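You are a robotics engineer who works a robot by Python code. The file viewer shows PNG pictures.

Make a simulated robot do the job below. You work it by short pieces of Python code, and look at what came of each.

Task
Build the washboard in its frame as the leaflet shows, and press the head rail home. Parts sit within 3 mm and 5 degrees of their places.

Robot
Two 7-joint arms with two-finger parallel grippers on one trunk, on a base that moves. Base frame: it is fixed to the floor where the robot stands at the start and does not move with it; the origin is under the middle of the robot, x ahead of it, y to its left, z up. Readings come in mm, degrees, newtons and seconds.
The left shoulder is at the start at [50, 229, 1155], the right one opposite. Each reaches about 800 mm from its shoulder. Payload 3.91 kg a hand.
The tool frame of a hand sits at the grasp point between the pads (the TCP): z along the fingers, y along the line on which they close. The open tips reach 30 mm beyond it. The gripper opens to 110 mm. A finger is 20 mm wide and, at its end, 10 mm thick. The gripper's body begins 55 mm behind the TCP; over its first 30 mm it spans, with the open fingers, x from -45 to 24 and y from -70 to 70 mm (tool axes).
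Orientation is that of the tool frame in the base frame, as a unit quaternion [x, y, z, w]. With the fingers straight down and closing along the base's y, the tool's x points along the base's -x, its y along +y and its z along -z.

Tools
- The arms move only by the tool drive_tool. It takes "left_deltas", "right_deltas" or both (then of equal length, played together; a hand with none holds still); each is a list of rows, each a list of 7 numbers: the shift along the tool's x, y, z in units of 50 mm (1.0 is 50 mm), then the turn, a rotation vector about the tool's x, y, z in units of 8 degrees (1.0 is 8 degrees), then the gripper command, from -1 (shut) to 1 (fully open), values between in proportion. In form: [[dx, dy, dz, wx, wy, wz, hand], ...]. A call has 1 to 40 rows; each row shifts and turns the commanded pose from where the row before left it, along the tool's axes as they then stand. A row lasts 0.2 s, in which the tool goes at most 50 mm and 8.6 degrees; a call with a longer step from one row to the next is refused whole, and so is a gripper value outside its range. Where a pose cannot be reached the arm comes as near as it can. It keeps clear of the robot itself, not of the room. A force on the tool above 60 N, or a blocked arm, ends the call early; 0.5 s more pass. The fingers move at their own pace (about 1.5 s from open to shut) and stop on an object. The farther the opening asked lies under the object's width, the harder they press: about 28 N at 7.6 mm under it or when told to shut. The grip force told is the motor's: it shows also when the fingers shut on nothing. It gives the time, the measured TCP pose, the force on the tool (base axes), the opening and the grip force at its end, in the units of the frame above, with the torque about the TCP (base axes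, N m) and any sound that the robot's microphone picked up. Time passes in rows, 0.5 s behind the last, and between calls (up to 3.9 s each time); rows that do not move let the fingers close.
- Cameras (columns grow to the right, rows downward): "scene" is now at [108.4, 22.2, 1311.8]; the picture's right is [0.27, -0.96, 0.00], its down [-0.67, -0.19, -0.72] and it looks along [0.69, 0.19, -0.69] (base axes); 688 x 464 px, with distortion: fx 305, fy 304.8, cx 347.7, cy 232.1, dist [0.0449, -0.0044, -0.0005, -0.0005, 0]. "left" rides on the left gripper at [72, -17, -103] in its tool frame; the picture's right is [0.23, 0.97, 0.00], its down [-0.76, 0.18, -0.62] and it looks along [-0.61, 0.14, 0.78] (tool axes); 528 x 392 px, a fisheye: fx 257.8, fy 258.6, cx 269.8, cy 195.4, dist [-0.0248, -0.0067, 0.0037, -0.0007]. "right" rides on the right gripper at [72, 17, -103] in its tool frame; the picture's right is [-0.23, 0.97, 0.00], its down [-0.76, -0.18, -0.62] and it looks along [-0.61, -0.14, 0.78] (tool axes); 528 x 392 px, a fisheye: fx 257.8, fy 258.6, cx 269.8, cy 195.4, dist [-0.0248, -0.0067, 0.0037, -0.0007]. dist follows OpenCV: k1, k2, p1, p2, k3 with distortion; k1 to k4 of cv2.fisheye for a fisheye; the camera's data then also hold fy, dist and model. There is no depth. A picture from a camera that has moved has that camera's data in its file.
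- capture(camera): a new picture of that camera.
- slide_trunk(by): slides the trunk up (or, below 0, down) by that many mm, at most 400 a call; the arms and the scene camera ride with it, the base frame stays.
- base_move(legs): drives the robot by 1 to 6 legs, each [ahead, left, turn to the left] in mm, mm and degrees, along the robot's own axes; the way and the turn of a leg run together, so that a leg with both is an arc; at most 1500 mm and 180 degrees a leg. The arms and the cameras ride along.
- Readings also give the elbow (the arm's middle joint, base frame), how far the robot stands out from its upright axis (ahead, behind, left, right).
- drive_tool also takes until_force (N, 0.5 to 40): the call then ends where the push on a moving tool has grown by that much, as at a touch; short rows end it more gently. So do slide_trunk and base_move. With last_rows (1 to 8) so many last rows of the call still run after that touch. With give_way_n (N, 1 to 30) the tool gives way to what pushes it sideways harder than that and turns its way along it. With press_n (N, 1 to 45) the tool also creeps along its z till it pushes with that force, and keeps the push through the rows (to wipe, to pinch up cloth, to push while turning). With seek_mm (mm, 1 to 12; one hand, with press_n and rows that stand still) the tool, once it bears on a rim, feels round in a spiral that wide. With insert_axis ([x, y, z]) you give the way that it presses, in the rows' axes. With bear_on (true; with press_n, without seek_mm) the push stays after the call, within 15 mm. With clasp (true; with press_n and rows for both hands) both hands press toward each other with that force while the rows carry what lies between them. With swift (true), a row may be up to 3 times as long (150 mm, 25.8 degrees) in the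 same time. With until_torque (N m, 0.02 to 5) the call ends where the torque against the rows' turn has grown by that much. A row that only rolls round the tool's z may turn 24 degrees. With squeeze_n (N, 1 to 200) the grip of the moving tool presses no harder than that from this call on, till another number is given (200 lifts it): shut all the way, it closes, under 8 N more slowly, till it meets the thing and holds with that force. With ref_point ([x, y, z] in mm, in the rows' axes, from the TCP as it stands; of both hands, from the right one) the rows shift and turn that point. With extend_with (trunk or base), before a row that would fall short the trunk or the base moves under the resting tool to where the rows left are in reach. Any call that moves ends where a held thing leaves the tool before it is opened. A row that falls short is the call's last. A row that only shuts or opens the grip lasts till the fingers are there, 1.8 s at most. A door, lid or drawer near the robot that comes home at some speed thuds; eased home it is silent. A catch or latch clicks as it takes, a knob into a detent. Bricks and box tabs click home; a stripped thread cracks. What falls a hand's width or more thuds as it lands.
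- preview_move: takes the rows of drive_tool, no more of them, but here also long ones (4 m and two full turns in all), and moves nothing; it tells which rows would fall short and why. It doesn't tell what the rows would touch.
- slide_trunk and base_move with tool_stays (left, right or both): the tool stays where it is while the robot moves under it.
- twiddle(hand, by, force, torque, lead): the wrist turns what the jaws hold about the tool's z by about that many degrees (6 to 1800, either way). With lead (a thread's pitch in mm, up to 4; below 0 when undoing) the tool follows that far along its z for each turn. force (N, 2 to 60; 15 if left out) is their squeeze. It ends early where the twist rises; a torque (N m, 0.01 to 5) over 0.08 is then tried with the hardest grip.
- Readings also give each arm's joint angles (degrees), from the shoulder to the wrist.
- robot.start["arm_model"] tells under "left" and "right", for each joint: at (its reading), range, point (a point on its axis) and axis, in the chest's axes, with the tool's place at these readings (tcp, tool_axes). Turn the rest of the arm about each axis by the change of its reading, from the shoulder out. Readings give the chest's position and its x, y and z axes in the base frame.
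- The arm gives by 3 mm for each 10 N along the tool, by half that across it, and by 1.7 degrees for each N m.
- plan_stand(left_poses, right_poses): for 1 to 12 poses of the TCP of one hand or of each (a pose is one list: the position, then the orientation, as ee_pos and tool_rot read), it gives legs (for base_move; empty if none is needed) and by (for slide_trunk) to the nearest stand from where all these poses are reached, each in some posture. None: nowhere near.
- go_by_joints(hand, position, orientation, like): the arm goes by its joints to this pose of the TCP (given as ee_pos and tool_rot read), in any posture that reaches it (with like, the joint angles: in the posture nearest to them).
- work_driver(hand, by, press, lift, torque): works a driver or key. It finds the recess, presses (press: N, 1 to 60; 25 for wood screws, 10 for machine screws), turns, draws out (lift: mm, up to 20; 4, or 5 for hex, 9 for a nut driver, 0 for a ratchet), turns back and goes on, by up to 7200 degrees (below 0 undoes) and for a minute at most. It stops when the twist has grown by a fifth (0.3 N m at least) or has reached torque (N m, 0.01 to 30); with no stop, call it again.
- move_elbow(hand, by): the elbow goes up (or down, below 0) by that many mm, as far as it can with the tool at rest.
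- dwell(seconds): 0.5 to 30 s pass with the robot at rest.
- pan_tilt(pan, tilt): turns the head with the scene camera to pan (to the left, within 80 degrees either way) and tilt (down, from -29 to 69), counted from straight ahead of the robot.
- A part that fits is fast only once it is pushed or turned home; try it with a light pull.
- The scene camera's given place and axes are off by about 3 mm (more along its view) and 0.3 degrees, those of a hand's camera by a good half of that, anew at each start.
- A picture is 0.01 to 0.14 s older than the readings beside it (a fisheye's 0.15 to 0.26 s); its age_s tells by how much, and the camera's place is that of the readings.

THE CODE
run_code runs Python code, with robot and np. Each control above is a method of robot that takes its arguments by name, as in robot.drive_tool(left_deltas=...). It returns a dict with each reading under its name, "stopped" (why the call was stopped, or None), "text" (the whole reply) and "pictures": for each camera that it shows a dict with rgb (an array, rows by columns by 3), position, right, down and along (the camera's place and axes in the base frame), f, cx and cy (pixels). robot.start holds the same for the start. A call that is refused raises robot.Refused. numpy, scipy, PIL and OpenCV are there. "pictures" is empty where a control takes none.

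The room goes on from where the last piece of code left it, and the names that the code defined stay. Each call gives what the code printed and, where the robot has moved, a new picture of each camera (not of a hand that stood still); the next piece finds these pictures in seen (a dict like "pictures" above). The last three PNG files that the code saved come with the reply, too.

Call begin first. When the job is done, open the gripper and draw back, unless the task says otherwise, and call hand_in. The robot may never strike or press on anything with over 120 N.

Request:
begin()

```text
The code runs in /workdir/runs/start0.
t: 0.0
left_ee_pos: [389.8, 405.2, 1023.4]
left_tool_rot: [-0.001, 1.0, 0.001, 0.001]
left_force: [0.9, 0.2, 0.6]
left_wrist_torque: [0.0, 0.03, 0.02]
left_grip_width: 110.1
left_grip_force: 0.0
left_joint angles: [-24.0, 110.2, 22.7, 109.0, 106.5, -81.6, 26.0]
left_elbow: [114.9, 518.7, 1252.3]
right_ee_pos: [413.7, -55.0, 1104.1]
right_tool_rot: [0.0, 1.0, 0.0, 0.0]
right_force: [0.2, 0.3, 1.2]
right_wrist_torque: [0.03, -0.01, -0.04]
right_grip_width: 110.3
right_grip_force: 0.1
right_joint angles: [95.0, 21.9, -70.5, 99.2, -81.5, 110.2, -100.3]
right_elbow: [342.7, -329.3, 1186.1]
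trunk travel left (down, up): [-375.0, 128.0]
robot x, y, heading: [-1.1, -5.2, 0.1]
stands out: [458.0, 295.0, 587.0, 391.0]
chest position: [-0.0, -0.3, 1156.1]
chest axes: [[1.0, 0.0, 0.0], [0.0, 1.0, 0.0], [0.0, 0.0, 1.0]]
head pan, tilt: [15.7, 44.0]
at 0 s; pictures: scene, right, left
```

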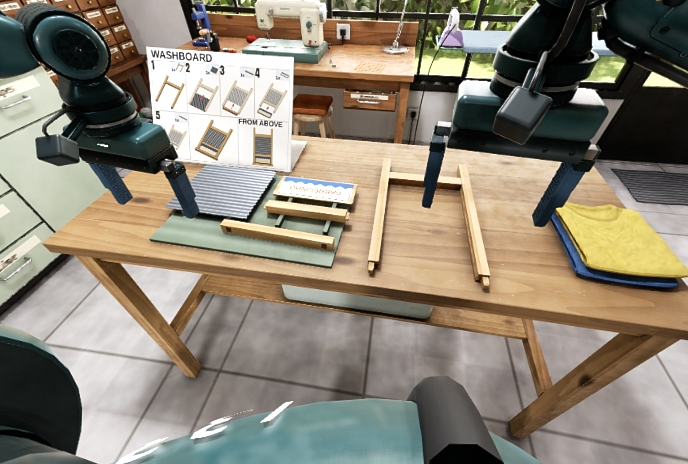

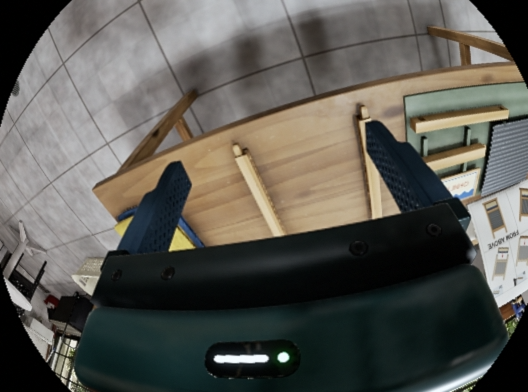

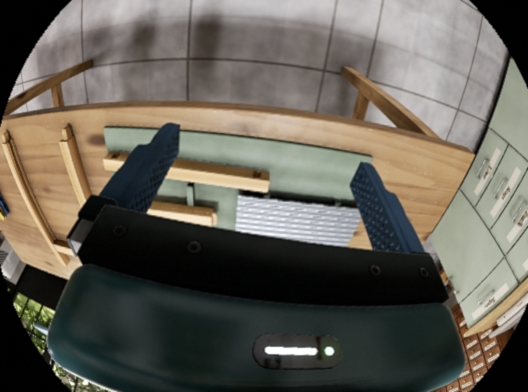

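```python
import cv2, json
from PIL import Image
print(robot.start.keys())
for k,v in robot.start['pictures'].items():
    print(k,{a:b for a,b in v.items() if a!='rgb'})
print(robot.start['arm_model'])
def crop(rgb,box,s,name):
    im=Image.fromarray(rgb).crop(box); im=im.resize((int(im.width*s),int(im.height*s)),Image.LANCZOS); im.save(name)
sc=robot.start['pictures']['scene']['rgb']
crop(sc,(135,35,315,185),6,'a.png')
crop(sc,(140,150,520,310),3.5,'b.png')
```

```text
dict_keys(['stopped', 'text', 't', 'left_ee_pos', 'left_tool_rot', 'left_force', 'left_wrist_torque', 'left_grip_width', 'left_grip_force', 'left_joint angles', 'left_elbow', 'right_ee_pos', 'right_tool_rot', 'right_force', 'right_wrist_torque', 'right_grip_width', 'right_grip_force', 'right_joint angles', 'right_elbow', 'trunk travel left (down, up)', 'robot x, y, heading', 'stands out', 'chest position', 'chest axes', 'head pan, tilt', 'pictures', 'arm_model'])
scene {'position': array([ 108.4,   22.2, 1311.8]), 'right': array([ 0.2698, -0.9629,  0.    ]), 'down': array([-0.6685, -0.1873, -0.7198]), 'along': array([ 0.6931,  0.1942, -0.6942]), 'f': 305.0, 'cx': 347.7, 'cy': 232.1, 'fy': 304.8, 'dist': array([ 0.0449, -0.0044, -0.0005, -0.0005,  0.    ]), 'model': 'radial', 'age_s': 0.024}
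right {'position': array([ 340.8,  -37.7, 1207. ]), 'right': array([ 0.2282,  0.9736, -0.0021]), 'down': array([ 0.7614, -0.1772,  0.6236]), 'along': array([ 0.6067, -0.1439, -0.7818]), 'f': 257.8, 'cx': 269.8, 'cy': 195.4, 'fy': 258.6, 'dist': array([-0.0248, -0.0067,  0.0037, -0.0007]), 'model': 'fisheye', 'age_s': 0.195}
left {'position': array([ 318.1,  387.8, 1125.7]), 'right': array([-0.2305,  0.9731, -0.001 ]), 'down': array([0.7593, 0.1805, 0.6251]), 'along': array([ 0.6084,  0.1434, -0.7806]), 'f': 257.8, 'cx': 269.8, 'cy': 195.4, 'fy': 258.6, 'dist': array([-0.0248, -0.0067,  0.0037, -0.0007]), 'model': 'fisheye', 'age_s': 0.234}
{'left': {'at': [-24.0, 110.15, 22.66, 109.04, 106.5, -81.61, 26.03], 'range': [[-66.0, 170.0], [-23.0, 147.0], [-147.0, 147.0], [2.0, 144.0], [-164.0, 164.0], [-115.0, 115.0], [-172.0, 172.0]], 'point': [[50.0, 164.6, 0.0], [50.0, 229.0, 0.0], [63.0, 316.3, 29.3], [113.2, 517.4, 96.7], [207.8, 492.8, 88.4], [389.4, 404.7, 58.8], [389.5, 404.8, 3.8]], 'axis': [[0.0, -1.0, 0.0], [0.9136, 0.0, -0.4067], [-0.1401, -0.9388, -0.3148], [-0.0004, 0.3179, -0.9481], [-0.8903, 0.4317, 0.1451], [-0.4365, -0.8997, -0.0019], [-0.0016, -0.0014, 1.0]], 'slides': [False, False, False, False, False, False, False], 'tcp': [389.7, 405.0, -131.2], 'tool_axes': [[-1.0, -0.0025, -0.0016], [-0.0025, 1.0, 0.0013], [0.0016, 0.0014, -1.0]]}, 'right': {'at': [95.0, 21.85, -70.51, 99.19, -81.53, 110.24, -100.31], 'range': [[-66.0, 170.0], [-23.0, 147.0], [-147.0, 147.0], [2.0, 144.0], [-164.0, 164.0], [-115.0, 115.0], [-172.0, 172.0]], 'point': [[50.0, -164.6, 0.0], [50.0, -229.0, 0.0], [136.0, -263.6, 7.5], [343.0, -326.9, 32.3], [378.5, -242.8, 68.2], [412.9, -54.5, 138.7], [412.9, -54.5, 83.7]], 'axis': [[0.0, -1.0, 0.0], [0.0871, 0.0, -0.9962], [0.9246, -0.3723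, 0.0809], [-0.2059, -0.3097, 0.9283], [0.1687, 0.9232, 0.3454], [-0.9837, 0.1796, 0.0004], [-0.0005, -0.0005, -1.0]], 'slides': [False, False, False, False, False, False, False], 'tcp': [412.8, -54.6, -51.3], 'tool_axes': [[-1.0, 0.0006, 0.0005], [0.0006, 1.0, -0.0005], [-0.0005, -0.0005, -1.0]]}}
at 0 s; pictures: a.png, b.png
```

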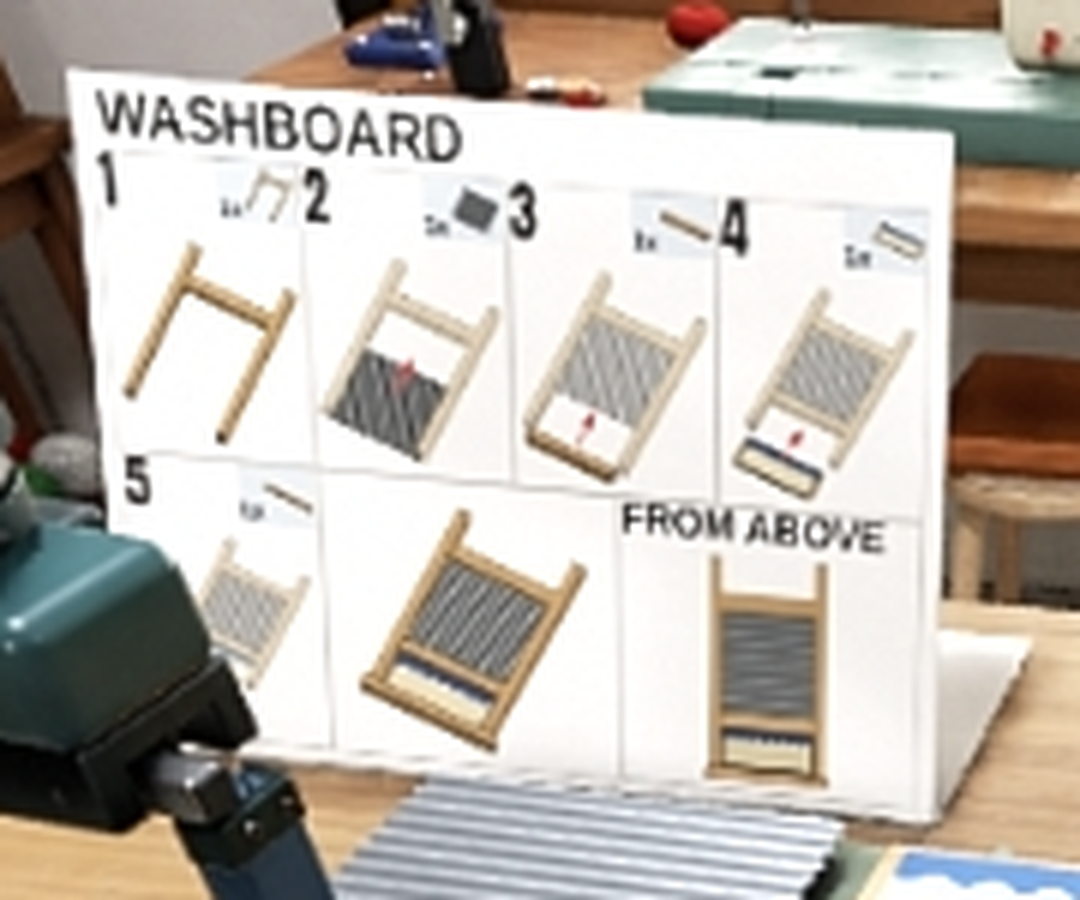

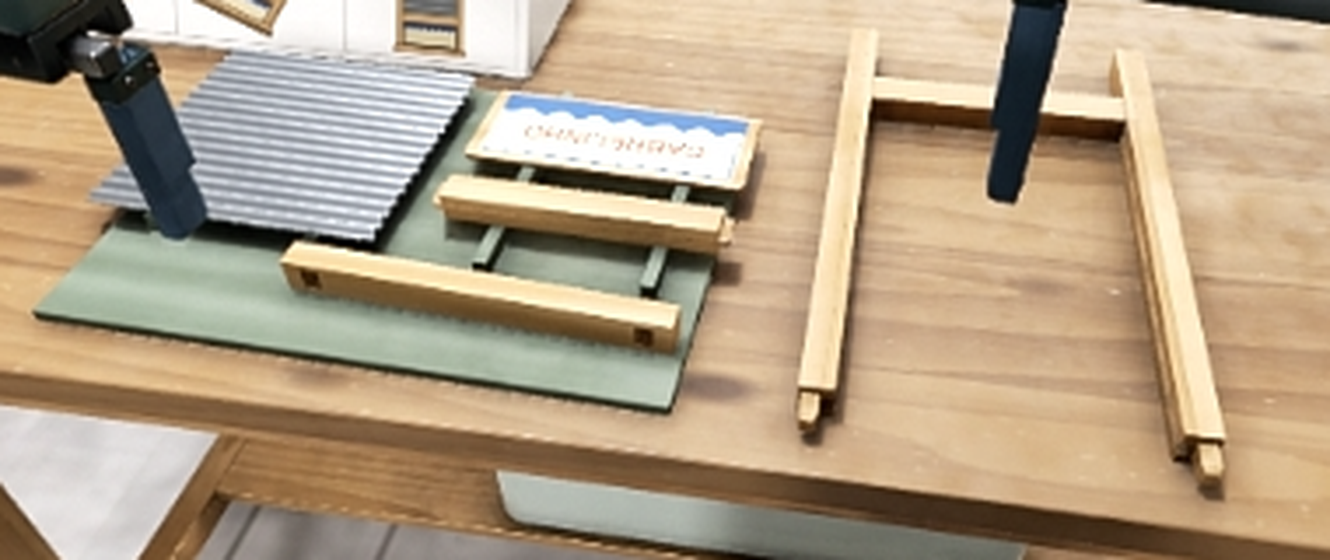

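```python
from scipy.spatial.transform import Rotation as Rot
np.set_printoptions(precision=2,suppress=True,linewidth=150)
def camR(c): 
    R=np.array([c['right'],c['down'],c['along']]).T
    u,s,vt=np.linalg.svd(R); return u@vt
def camK(c): return np.array([[c['f'],0,c['cx']],[0,c['fy'],c['cy']],[0,0,1.]])
def ray(c,uv):
    p=np.array(uv,float).reshape(-1,1,2)
    if c['model']=='fisheye': n=cv2.fisheye.undistortPoints(p,camK(c),np.array(c['dist'],float))
    else: n=cv2.undistortPoints(p,camK(c),np.array(c['dist'],float))
    n=n.reshape(-1,2); d=np.c_[n,np.ones(len(n))]@camR(c).T
    d/=np.linalg.norm(d,axis=1)[:,None]
    return d[0] if np.ndim(uv)==1 else d
def proj(c,P):
    P=np.array(P,float); Q=(P.reshape(-1,3)-c['position'])@camR(c)
    if c['model']=='fisheye':
        r=np.hypot(Q[:,0],Q[:,1])+1e-9; th=np.arctan2(r,Q[:,2]); k=c['dist']
        td=th*(1+k[0]*th**2+k[1]*th**4+k[2]*th**6+k[3]*th**8)
        uv=np.c_[c['f']*td*Q[:,0]/r+c['cx'],c['fy']*td*Q[:,1]/r+c['cy']]
    else:
        uv=cv2.projectPoints(Q.reshape(-1,1,3),np.zeros(3),np.zeros(3),camK(c),np.array(c['dist'],float))[0].reshape(-1,2)
    return uv[0] if P.ndim==1 else uv
def onz(c,uv,z):
    d=ray(c,uv); o=c['position']
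    if d.ndim==1: return o+d*(z-o[2])/d[2]
    return o+d*((z-o[2])/d[:,2])[:,None]
def tri(*obs):
    A=np.zeros((3,3));b=np.zeros(3)
    for c,uv in obs:
        d=ray(c,uv);M=np.eye(3)-np.outer(d,d);A+=M;b+=M@c['position']
    P=np.linalg.solve(A,b)
    return P,[float(np.round(np.linalg.norm(proj(c,P)-np.array(uv)),1)) for c,uv in obs]
P0=robot.start['pictures']
print(tri((P0['scene'],(487,289)),(P0['right'],(236,146))))
print(tri((P0['scene'],(371,272)),(P0['right'],(363,106))))
print(tri((P0['scene'],(331,267)),(P0['right'],(404,96)),(P0['left'],(105,127))))
print(tri((P0['scene'],(150,239)),(P0['left'],(371,156))))
print(tri((P0['scene'],(43,243)),(P0['left'],(475,152))))
```

```text
(array([ 530.07, -144.92,  807.33]), [0.7, 0.7])
(array([494.47,  80.38, 824.5 ]), [0.7, 0.9])
(array([495.06, 167.21, 806.29]), [2.0, 2.4, 0.6])
(array([445.11, 557.52, 838.38]), [0.4, 0.6])
(array([374.99, 739.32, 845.34]), [2.2, 1.7])
at 0 s; pictures: none, as the robot has not moved
```

```python
S=dict(robot.start)
grip={'left':1.0,'right':1.0}
def upd(r):
    for k,v in r.items():
        if k not in('pictures',): S[k]=v
    return r
def pose(h): return np.array(S[h+'_ee_pos'],float),Rot.from_quat(S[h+'_tool_rot'])
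DOWN=Rot.from_quat([0,1,0,0])
def RZ(a): return Rot.from_euler('z',a,degrees=True)
def RY(a): return Rot.from_euler('y',a,degrees=True)
def RX(a): return Rot.from_euler('x',a,degrees=True)
def mkrows(p0,R0,p1,R1,g,step=30,astep=6,n=None):
    dp=np.array(p1,float)-p0; rv=(R0.inv()*R1).as_rotvec()
    if n is None: n=max(1,int(np.ceil(max(np.linalg.norm(dp)/step,np.degrees(np.linalg.norm(rv))/astep))))
    rows=[];R=R0
    for i in range(n):
        rows.append(list(R.inv().apply(dp/n)/50)+list(np.degrees(rv/n)/8)+[g])
        R=R*Rot.from_rotvec(rv/n)
    return [[float(x) for x in r] for r in rows]
def show(h,r=None):
    p,R=pose(h); e=(R*DOWN.inv()).as_euler('ZYX',degrees=True)
    print(h,'t',S['t'],'p',p,'ypr',e,'F',S[h+'_force'],'T',S[h+'_wrist_torque'],'w',S[h+'_grip_width'],'gf',S[h+'_grip_force'],'stop',S.get('stopped'))
    if r is not None:
        for l in r['text'].split('\n'):
            if not l.startswith(('left_','right_','t:','trunk travel','robot x','stands out','chest ','head pan')) and l.strip(): print('   >',l)
def gw(w): return w/55.-1
def move(h,p=None,R=None,g=None,d=None,step=30,astep=6,n=None,hold=0,quiet=False,**kw):
    p0,R0=pose(h)
    if p is None: p=p0.copy()
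    if d is not None: p=np.array(p,float)+np.array(d,float)
    if R is None: R=R0
    if g is not None: grip[h]=g
    rows=mkrows(p0,R0,p,R,grip[h],step,astep,n)+[[0,0,0,0,0,0,grip[h]]]*hold
    while rows:
        r=upd(robot.drive_tool(**{h+'_deltas':rows[:40]},**kw)); rows=rows[40:]
        if r['stopped']: break
    if not quiet: show(h,r)
    return r
def prev(h,p,R):
    p0,R0=pose(h)
    rows=mkrows(p0,R0,p,R,grip[h],45,8)
    if len(rows)>40: rows=mkrows(p0,R0,p,R,grip[h],n=40)
    print(robot.preview_move(**{h+'_deltas':rows})['text'])
def cap(c):
    r=robot.capture(camera=c); return r['pictures'][c]
prev('left',[400,450,1150],DOWN)
r=move('left',[400,450,1150],DOWN)
print(r['text'])
r=upd(robot.pan_tilt(pan=28,tilt=30))
c=cap('scene'); print({a:b for a,b in c.items() if a!='rgb'})
crop(c['rgb'],(200,130,480,330),4,'a.png')
```

```text
every row is in reach
left t 1.5 p [ 400.   448.7 1148.6] ypr [ 0.11 -0.11 -0.  ] F [-0.2, -0.5, 1.0] T [-0.01, -0.02, -0.01] w 110.1 gf 0.1 stop None
   > left joints allow a turn about the tool's z of: [190.0, -180.0]
t: 1.5
left_ee_pos: [400.0, 448.7, 1148.6]
left_tool_rot: [-0.001, 1.0, 0.0, 0.001]
left_force: [-0.2, -0.5, 1.0]
left_wrist_torque: [-0.01, -0.02, -0.01]
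left_grip_width: 110.1
left_grip_force: 0.1
left_joint angles: [-15.8, 116.3, 27.3, 92.4, 115.8, -97.6, 14.2]
left_elbow: [107.2, 501.9, 1289.2]
right_ee_pos: [413.7, -55.0, 1104.1]
right_tool_rot: [0.0, 1.0, 0.0, 0.0]
right_force: [0.0, -0.2, 0.6]
right_wrist_torque: [0.0, -0.02, 0.0]
right_grip_width: 110.3
right_grip_force: 0.0
right_joint angles: [95.0, 21.9, -70.5, 99.2, -81.5, 110.2, -100.3]
right_elbow: [342.7, -329.3, 1186.1]
left joints allow a turn about the tool's z of: [190.0, -180.0]
trunk travel left (down, up): [-375.0, 128.0]
robot x, y, heading: [-1.1, -5.2, 0.1]
stands out: [458.0, 295.0, 569.0, 391.0]
chest position: [-0.0, -0.3, 1156.1]
chest axes: [[1.0, 0.0, 0.0], [0.0, 1.0, 0.0], [0.0, 0.0, 1.0]]
head pan, tilt: [15.7, 44.0]
{'position': array([ 109.2,   42.4, 1332.9]), 'right': array([ 0.47, -0.88,  0.  ]), 'down': array([-0.44, -0.23, -0.87]), 'along': array([ 0.76,  0.41, -0.5 ]), 'f': 305.0, 'cx': 347.7, 'cy': 232.1, 'fy': 304.8, 'dist': array([ 0.04, -0.  , -0.  , -0.  ,  0.  ]), 'model': 'radial', 'age_s': 0.042}
at 3 s; pictures: scene, left, a.png
```

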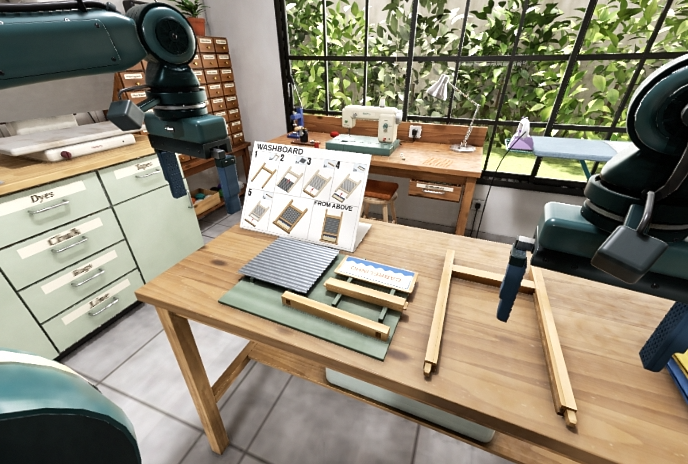

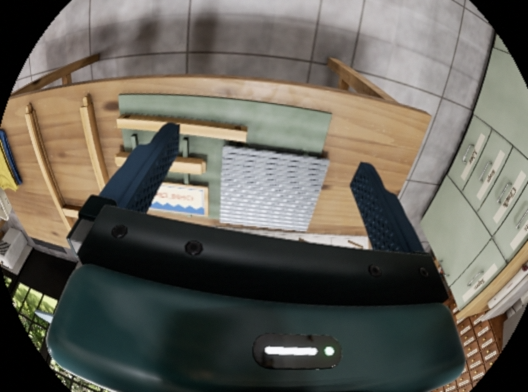

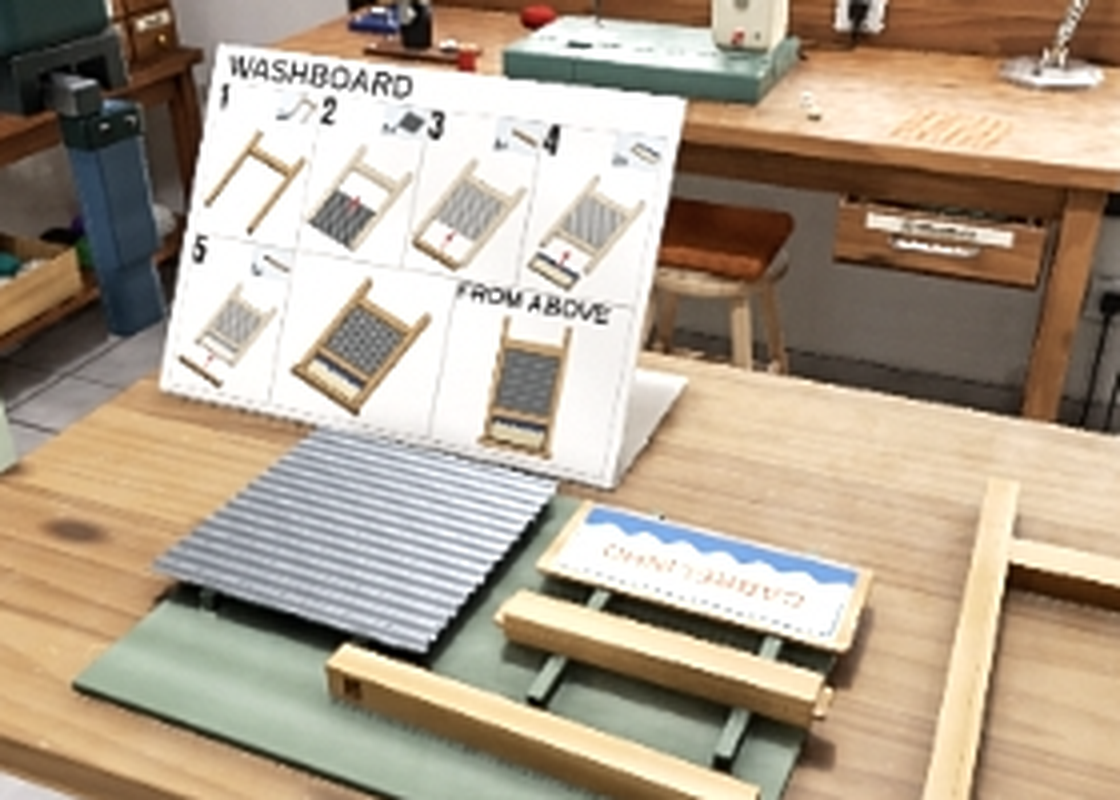

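```python
c1=seen['scene']; c0=P0['scene']
ZT=820
for n,uv in [('leaf bl',(240,227)),('leaf br',(353,252)),('leaf back',(372,224)),('mat nl',(218,302)),('mat nr',(384,359)),('table nl',(136,293))]:
    print(n,onz(c1,uv,ZT))
def ortho(c,x0,x1,y0,y1,z,s=2,name=None,grid=50):
    xs=np.arange(x1,x0,-1/s); ys=np.arange(y1,y0,-1/s)
    X,Y=np.meshgrid(xs,ys,indexing='ij')
    P=np.c_[X.ravel(),Y.ravel(),np.full(X.size,z)]
    uv=proj(c,P).reshape(X.shape+(2,)).astype(np.float32)
    im=cv2.remap(c['rgb'],uv[...,0],uv[...,1],cv2.INTER_CUBIC)
    if grid:
        im=im.copy()
        for x in range(int(np.ceil(x0/grid))*grid,int(x1),grid):
            r=int(round((x1-x)*s)); cv2.line(im,(0,r),(12,r),(255,0,0),1); cv2.putText(im,str(x),(14,r+4),0,0.4,(255,0,0),1)
            for y in range(int(np.ceil(y0/grid))*grid,int(y1),grid):
                cv2.drawMarker(im,(int(round((y1-y)*s)),r),(255,0,0),cv2.MARKER_CROSS,5,1)
        for y in range(int(np.ceil(y0/grid))*grid,int(y1),grid):
            q=int(round((y1-y)*s)); cv2.line(im,(q,0),(q,12),(255,0,0),1); cv2.putText(im,str(y),(q-12,24),0,0.4,(255,0,0),1)
    if name: Image.fromarray(im).save(name)
    return im
ortho(c0,350,1100,-500,800,835,1,'a.png');
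```

```text
leaf bl [749.88 801.73 820.  ]
leaf br [794.1  387.89 820.  ]
leaf back [983.1  409.49 820.  ]
mat nl [452.66 575.25 820.  ]
mat nr [490.03 164.6  820.  ]
table nl [384.5  777.03 820.  ]
at 3 s; pictures: a.png
```

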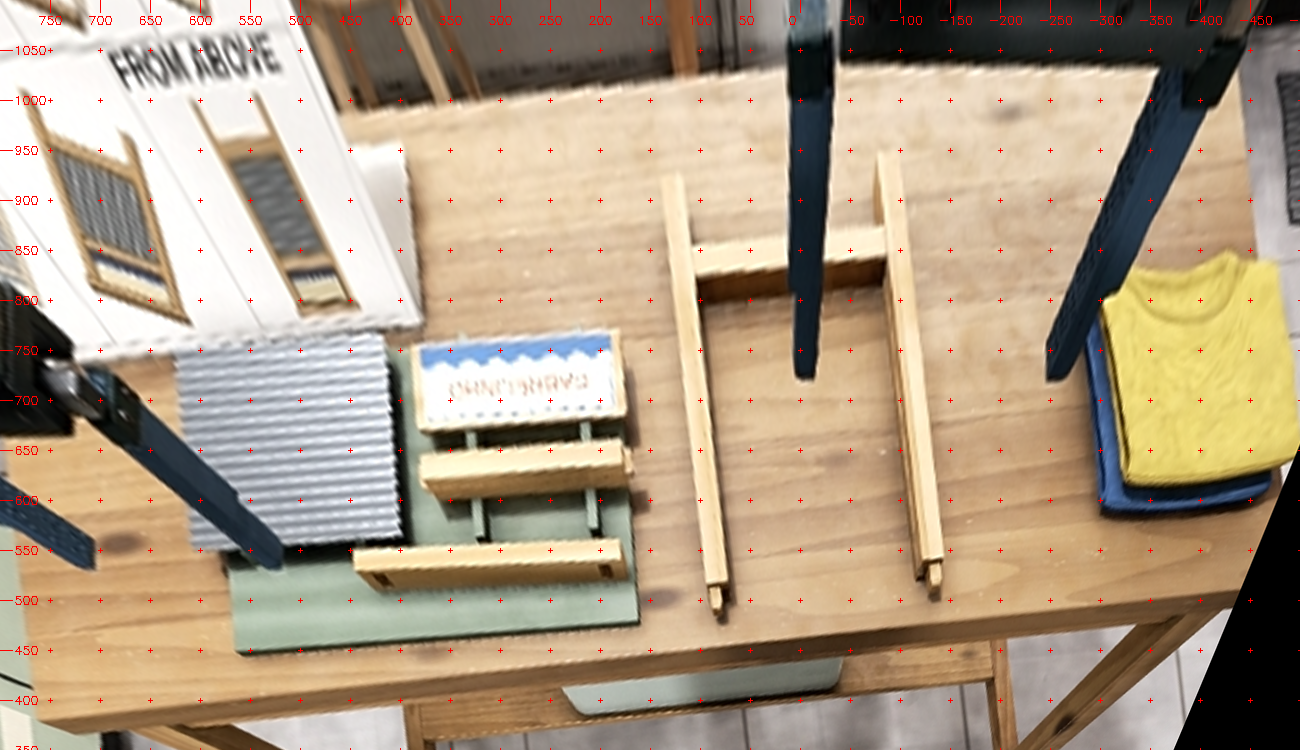

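```python
def tool(yaw=0,pitch=0,roll=0):
    # pitch>0: fingers swing forward (+x); roll: turn about tool z
    return RZ(yaw)*RY(-pitch)*DOWN*RZ(roll)
R=tool(10,48)
print(R.apply([0,0,1]))
prev('left',[660,560,1060],R)
print(tri((c0,(146,46)),(c1,(255,141))),tri((c0,(294,57)),(c1,(371,155))))
```

```text
[ 0.73  0.13 -0.67]
every row is in reach
(array([ 860.67,  780.17, 1090.27]), [0.3, 0.2]) (array([ 929.46,  398.34, 1080.21]), [0.8, 0.7])
at 3 s; pictures: scene
```

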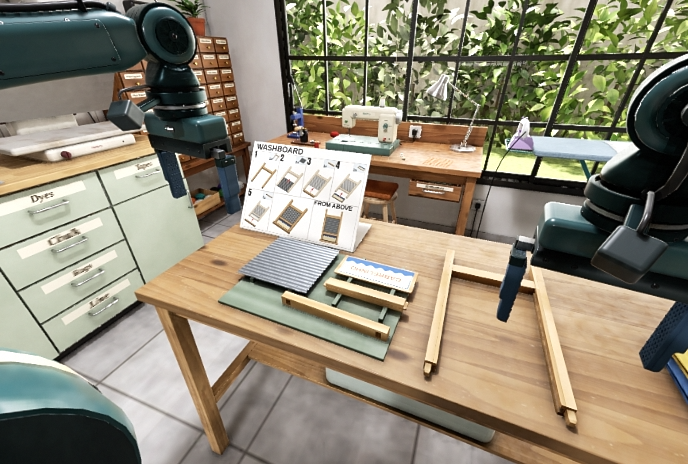

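```python
r=move('left',[680,560,1060],R)
c=cap('left'); L1=c
def rect(c,look,up,f,w,h,name=None):
    a=np.array(look,float)-c['position']; a/=np.linalg.norm(a)
    r_=np.cross(a,up); r_/=np.linalg.norm(r_); d=np.cross(a,r_)
    U,V=np.meshgrid(np.arange(w)-w/2,np.arange(h)-h/2)
    P=c['position']+(a*f+U[...,None]*r_+V[...,None]*d).reshape(-1,3)
    uv=proj(c,P).reshape(h,w,2).astype(np.float32)
    im=cv2.remap(c['rgb'],uv[...,0],uv[...,1],cv2.INTER_CUBIC)
    if name: Image.fromarray(im).save(name)
    return im
rect(c,[830,595,950],[0,0,1],800,1300,950,'a.png');
```

```text
left t 5.4 p [ 680.4  562.1 1060.5] ypr [ 10.07 -47.83  -0.07] F [-0.4, -0.4, 0.3] T [-0.05, 0.0, -0.01] w 110.1 gf 0.1 stop None
   > left joints allow a turn about the tool's z of: [160.0, -190.0]
at 5 s; pictures: scene, left, a.png
```

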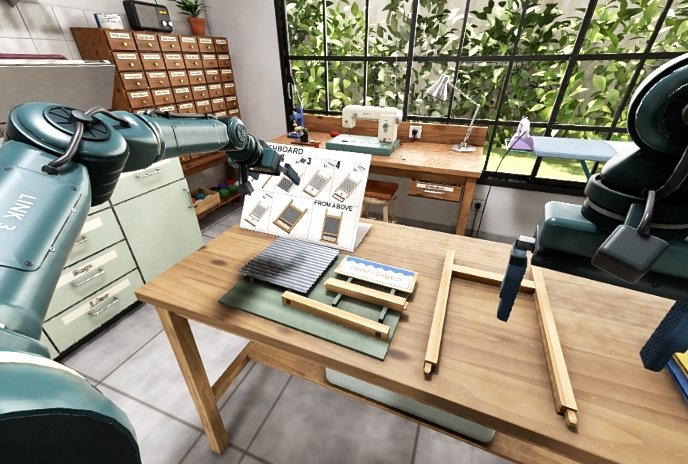

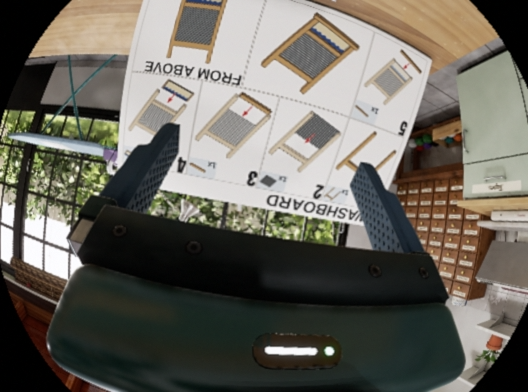

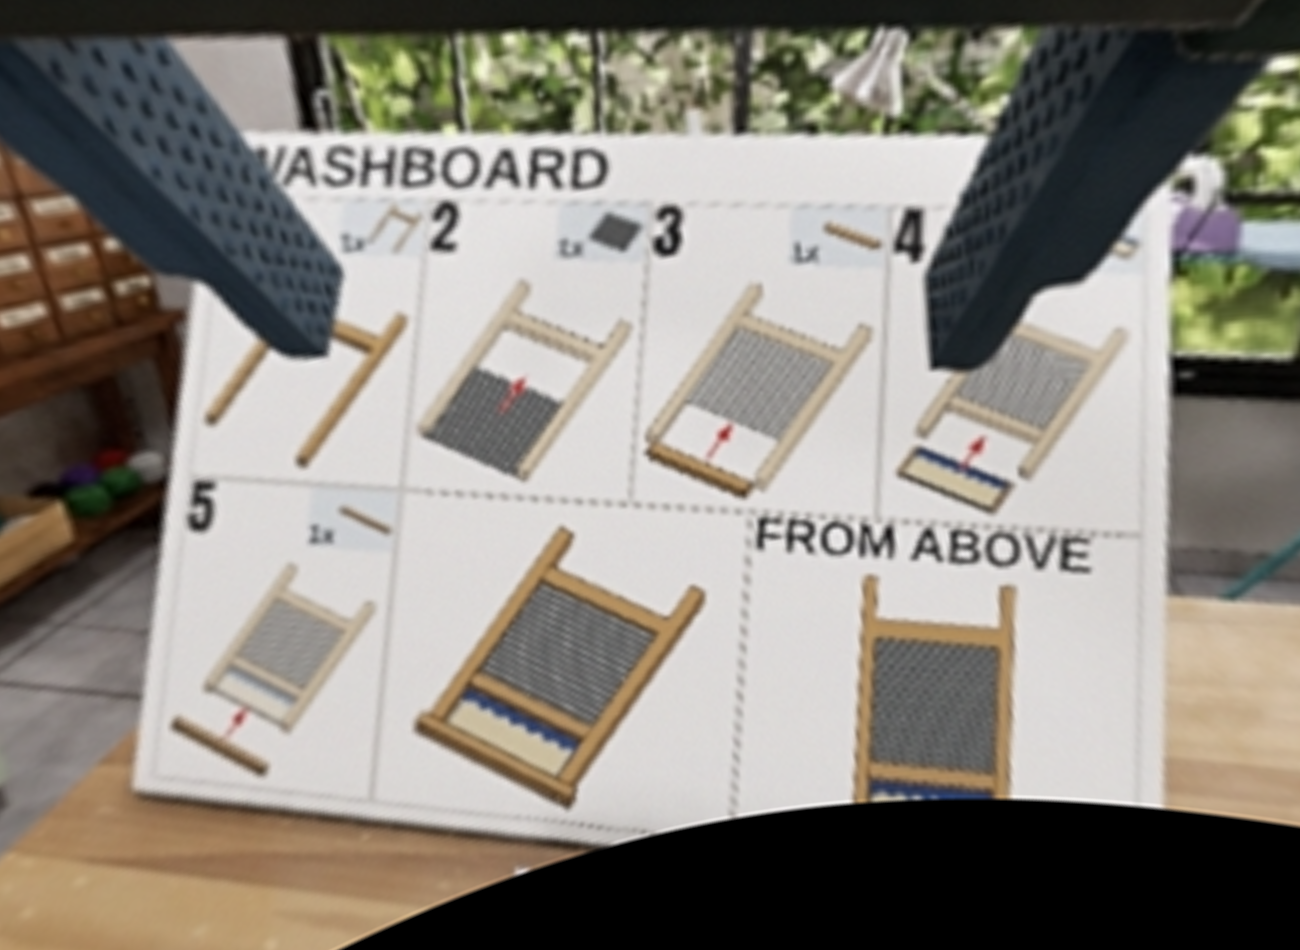

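```python
r=move('left',[715,545,985],tool(5,45))
c=cap('left'); L2=c
rect(c,[800,545,890],[0,0,1],800,1400,900,'a.png');
```

```text
left t 6.4 p [ 688.6  558.5 1043.2] ypr [  9.04 -47.41  -0.34] F [0.3, -0.8, -0.7] T [-0.01, -0.01, 0.01] w 110.1 gf 0.0 stop None
   > left hand out of reach, approached as far as the arm can: row 1 (row 1: joint 1, 5 at its end (1 is at the shoulder); short by 9.0 mm and 1.0 degrees)
   > left joints allow a turn about the tool's z of: [150.0, -190.0]
at 6 s; pictures: scene, left, a.png
```

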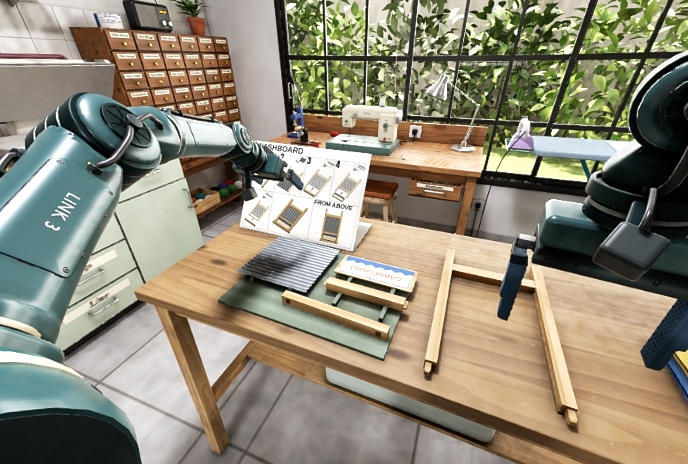

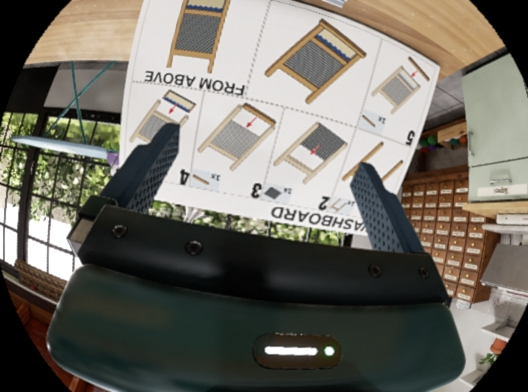

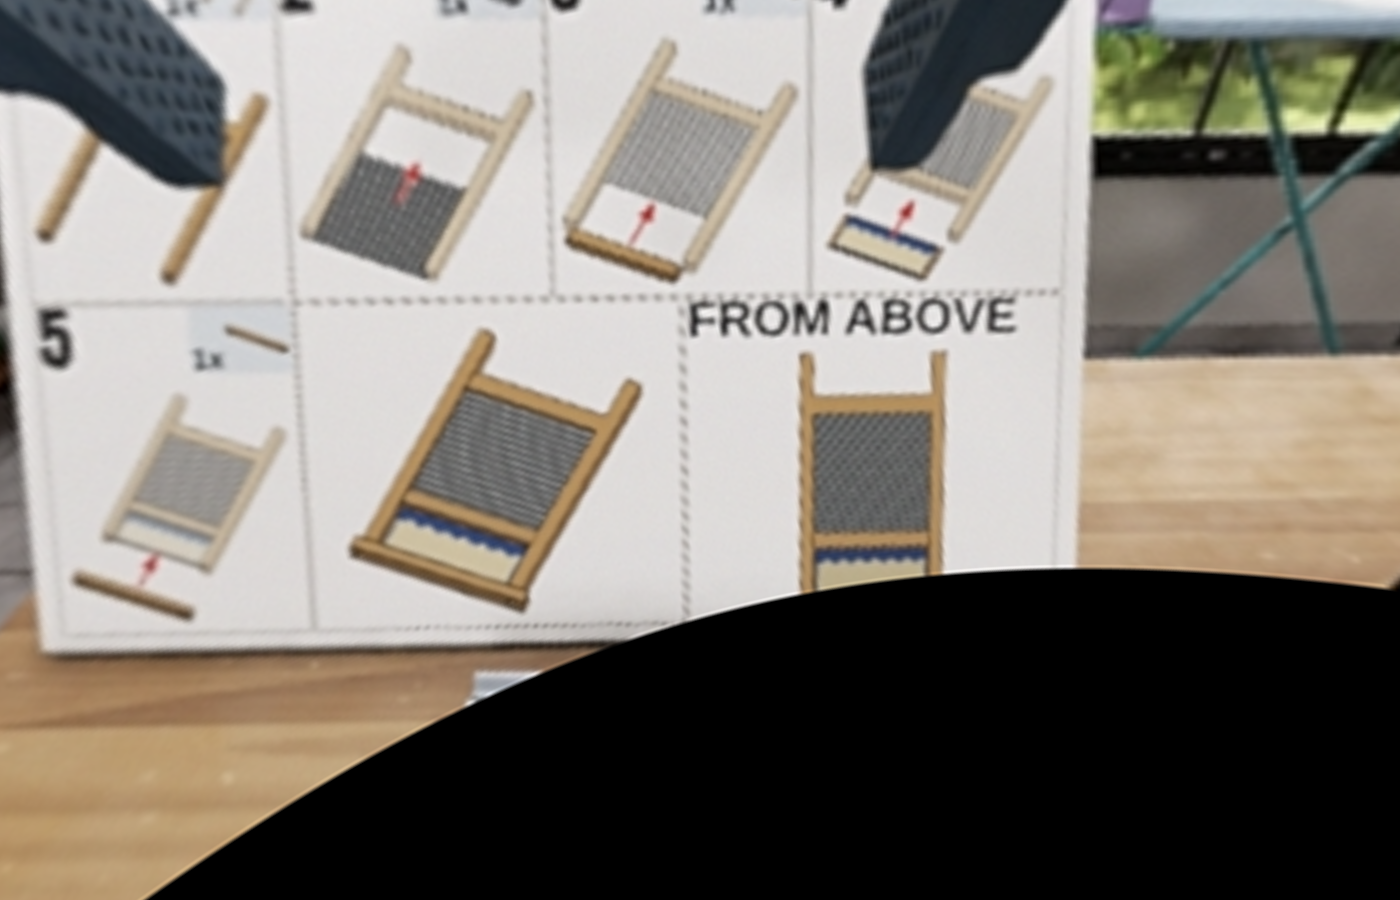

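```python
r=move('left',[480,480,1080],tool(6,30))
print(S['left_joint angles'],S['left_elbow'])
r=upd(robot.move_elbow(hand='left',by=-200)); print(r['text'])
```

```text
left t 8.5 p [ 479.4  478.1 1079.8] ypr [  5.72 -30.06   0.36] F [0.7, 0.9, -0.5] T [-0.01, -0.03, 0.0] w 110.1 gf 0.0 stop None
   > left joints allow a turn about the tool's z of: [190.0, -180.0]
[-10.2, 132.7, -9.7, 100.7, 124.5, -36.0, 11.8] [106.5, 459.7, 1357.1]
t: 11.0
left_ee_pos: [479.2, 477.4, 1079.6]
left_tool_rot: [-0.049, 0.965, 0.017, 0.258]
left_force: [-0.8, -0.2, -0.1]
left_wrist_torque: [0.0, -0.02, 0.0]
left_grip_width: 110.1
left_grip_force: 0.0
left_joint angles: [-56.3, 97.0, 70.0, 100.2, 84.4, -75.1, 23.2]
left_elbow: [98.1, 532.0, 1177.7]
left hand out of reach, approached as far as the arm can: row 1
right_ee_pos: [413.7, -54.9, 1104.3]
right_tool_rot: [0.0, 1.0, 0.0, 0.0]
right_force: [0.2, 0.1, -0.6]
right_wrist_torque: [0.01, -0.01, -0.05]
right_grip_width: 110.3
right_grip_force: 0.1
right_joint angles: [95.3, 21.7, -70.3, 98.9, -81.3, 110.5, -100.3]
right_elbow: [342.7, -324.6, 1187.6]
trunk travel left (down, up): [-375.0, 128.0]
robot x, y, heading: [-1.1, -5.2, 0.1]
stands out: [510.0, 295.0, 591.0, 390.0]
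chest position: [0.6, -0.2, 1151.4]
chest axes: [[1.0, 0.0, 0.0], [0.0, 1.0, 0.0], [0.0, 0.0, 1.0]]
head pan, tilt: [28.0, 30.0]
at 11 s; pictures: scene, left
```

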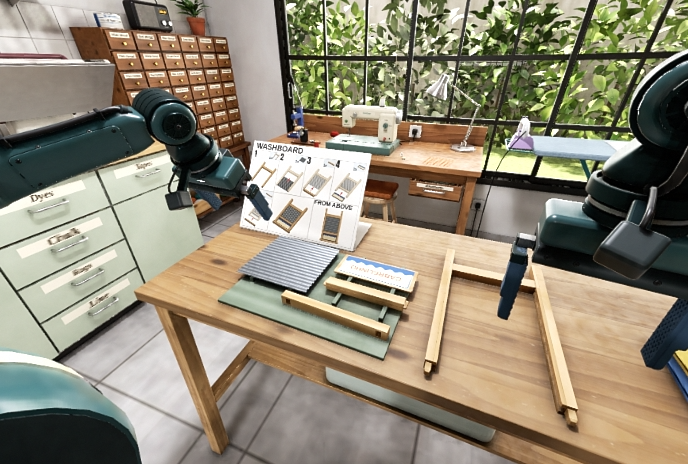

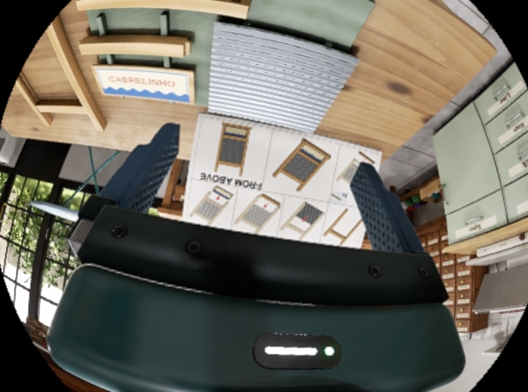

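```python
V={}
V['l0']=seen['left']
prev('left',[480,480,940],tool(6,55))
r=move('left',[480,480,940],tool(6,55))
print(S['left_joint angles'],S['left_elbow'],S['chest position'])
c=cap('left'); V['l1']=c; print(c['position'])
rect(c,[600,450,840],[0,0,1],700,1400,700,'a.png');
```

```text
every row is in reach
left t 12.6 p [480.4 476.2 941.5] ypr [  6.65 -54.86  -0.61] F [0.5, -0.3, -0.1] T [0.01, 0.02, -0.01] w 110.1 gf 0.0 stop None
   > left joints allow a turn about the tool's z of: [230.0, -320.0]
[-52.5, 84.0, 37.3, 112.3, 39.7, -31.7, 51.8] [39.9, 538.9, 1121.2] [-0.1, -0.9, 1146.1]
[356.1 447.2 942.1]
at 13 s; pictures: scene, left, a.png
```

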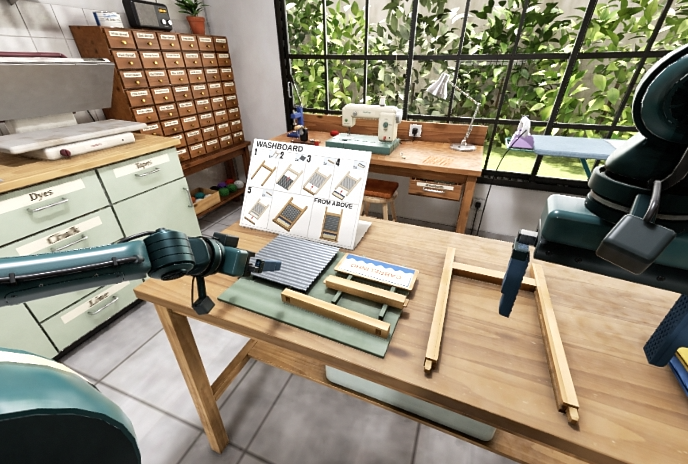

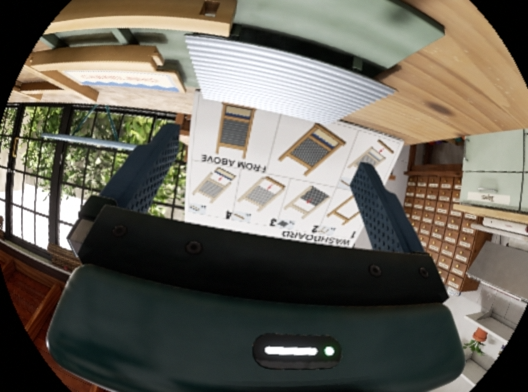

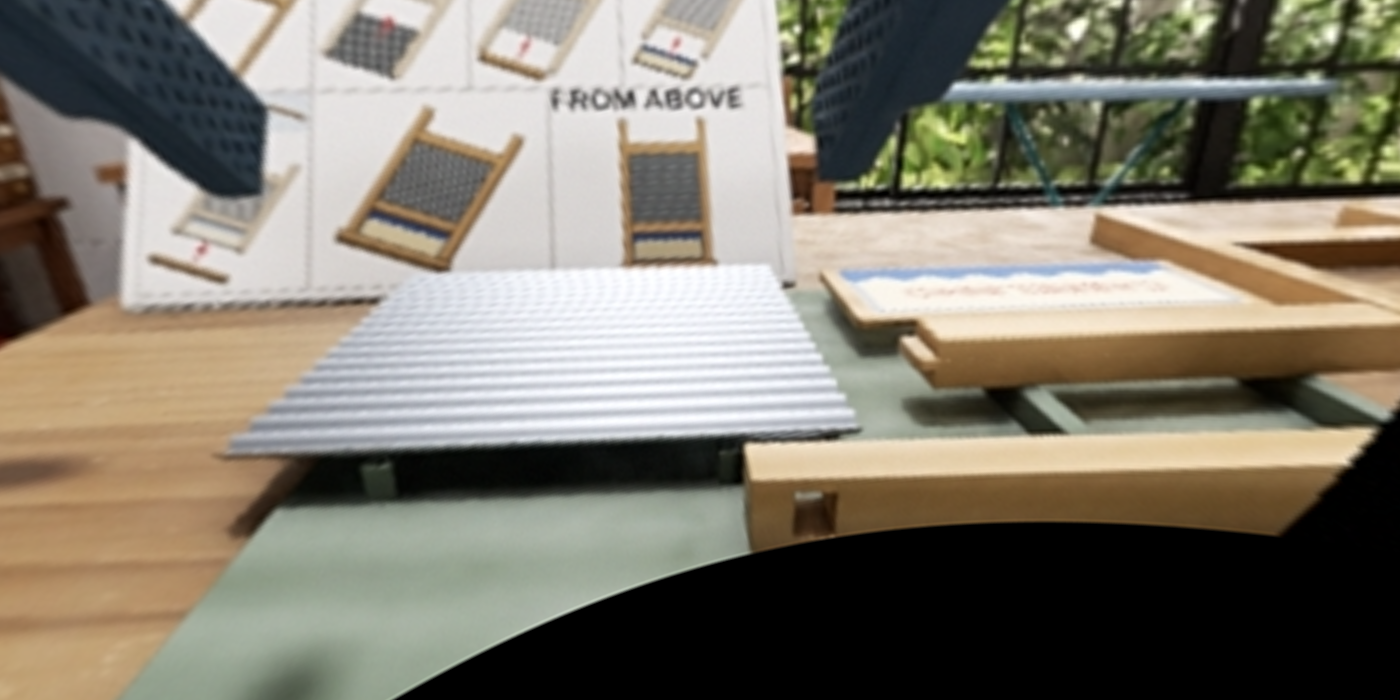

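```python
prev('left',[465,440,895],tool(6,72))
r=move('left',[465,440,895],tool(6,72))
print(S['left_joint angles'],S['left_elbow'],S['chest position'])
c=cap('left'); V['l2']=c; print(c['position'])
rect(c,[600,440,850],[0,0,1],700,1400,500,'a.png');
```

```text
every row is in reach
left t 13.7 p [463.9 442.7 894.3] ypr [  5.74 -71.84   0.09] F [-0.6, -0.1, 0.1] T [0.02, 0.0, 0.0] w 110.1 gf 0.1 stop None
   > left joints allow a turn about the tool's z of: [290.0, -210.0]
[-28.7, 67.3, 3.4, 114.4, -18.7, -26.8, 86.5] [13.9, 516.5, 1038.7] [-0.5, 0.0, 1152.9]
[344.7 412.6 857.4]
at 14 s; pictures: scene, left, a.png
```

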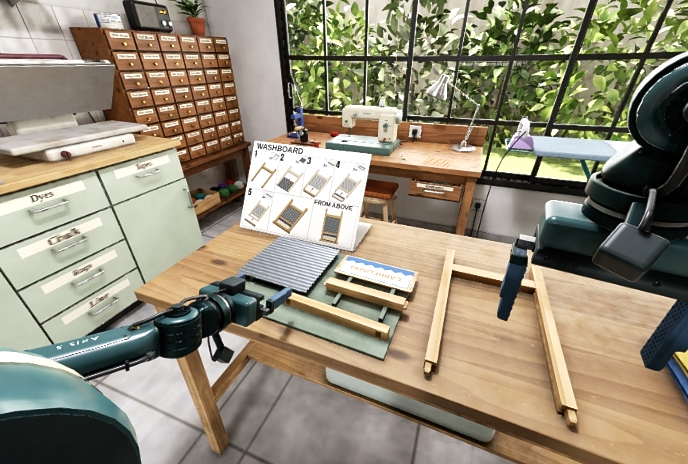

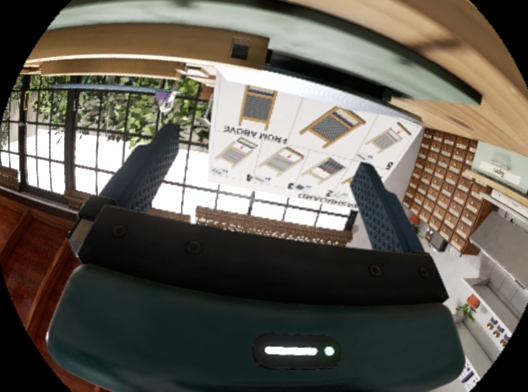

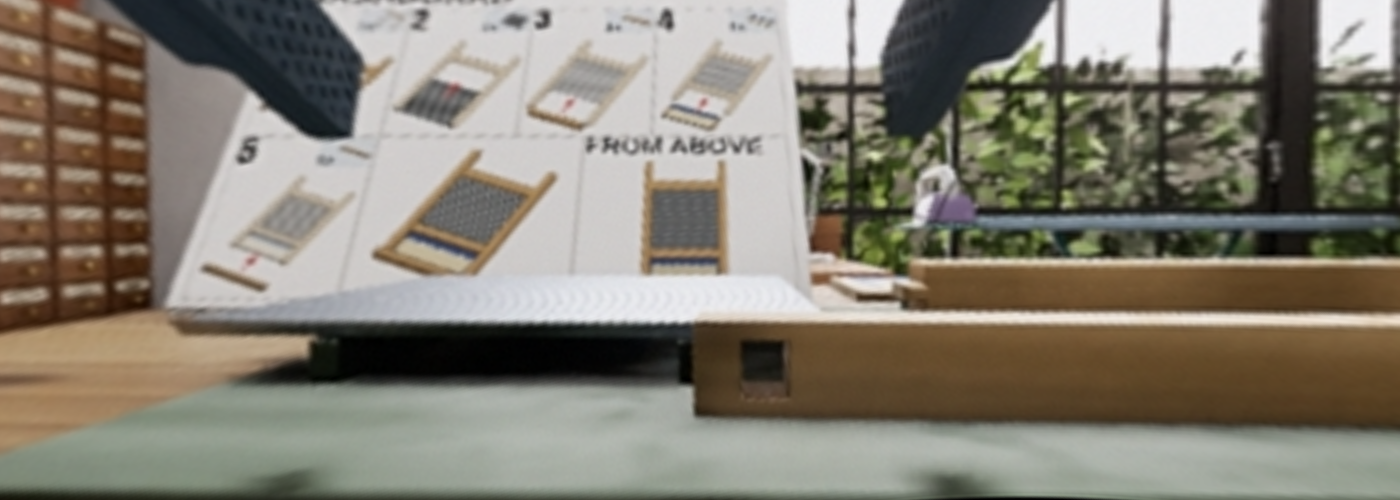

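```python
r=move('left',[465,440,1000],tool(6,45))
c=cap('left'); V['l3']=c
prev('right',[540,-40,960],tool(6,45))
print(robot.preview_move(right_deltas=mkrows(*pose('right'),[540,-40,960],tool(6,45),1,n=10))['text'])
```

```text
left t 15.2 p [464.5 439.7 999. ] ypr [  6.07 -45.13   0.33] F [0.1, 0.3, -0.5] T [-0.03, 0.0, 0.01] w 110.1 gf 0.0 stop None
   > left joints allow a turn about the tool's z of: [210.0, -130.0]
every row is in reach
every row is in reach
at 15 s; pictures: scene, left
```

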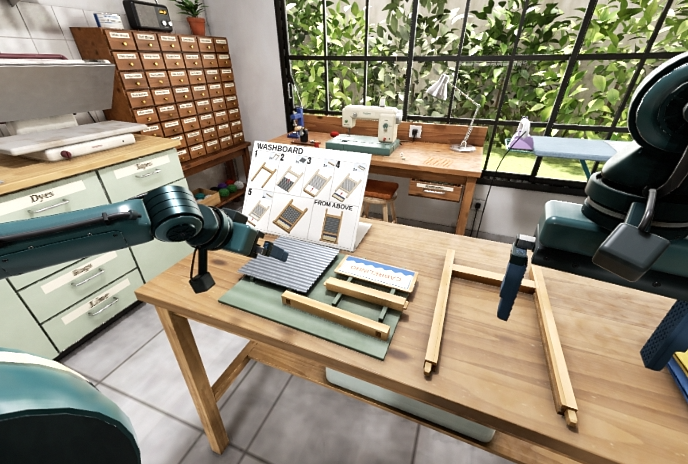

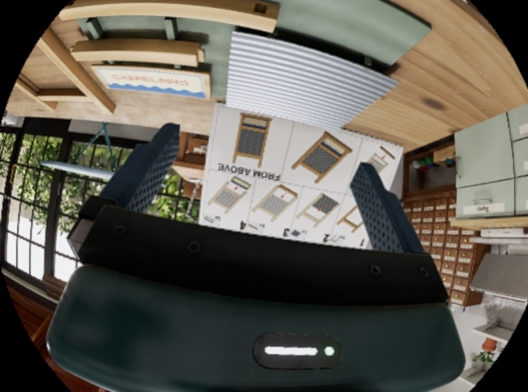

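```python
r=move('right',[520,-30,1000],tool(6,25))
print(S['right_joint angles'],S['right_elbow'],S['chest position'])
V['r0']=cap('right')
r=move('right',[500,-35,930],tool(6,45))
print(S['right_joint angles'],S['right_elbow'],S['chest position'])
V['r1']=cap('right')
rect(V['r0'],[600,-10,830],[0,0,1],700,1200,900,'a.png');
rect(V['r1'],[560,-15,830],[0,0,1],700,1400,700,'b.png');
```

```text
right t 17.0 p [ 519.4  -29.7 1000.2] ypr [  5.88 -25.21  -0.02] F [-0.3, 0.5, -0.2] T [0.0, -0.03, 0.02] w 110.3 gf 0.1 stop None
   > right joints allow a turn about the tool's z of: [310.0, -60.0]
[91.8, 21.4, -89.1, 97.0, -111.7, 82.9, -109.0] [345.0, -321.3, 1162.4] [1.0, 0.0, 1155.2]
right t 18.2 p [499.  -34.2 930.9] ypr [  5.95 -45.01   0.02] F [-0.1, -0.5, -0.7] T [0.0, 0.0, -0.01] w 110.3 gf 0.0 stop None
   > right joints allow a turn about the tool's z of: [290.0, -120.0]
[83.6, 25.3, -100.4, 112.1, -146.3, 77.4, -88.4] [336.7, -342.6, 1122.7] [1.1, 0.0, 1155.2]
at 18 s; pictures: scene, right, a.png, b.png
```

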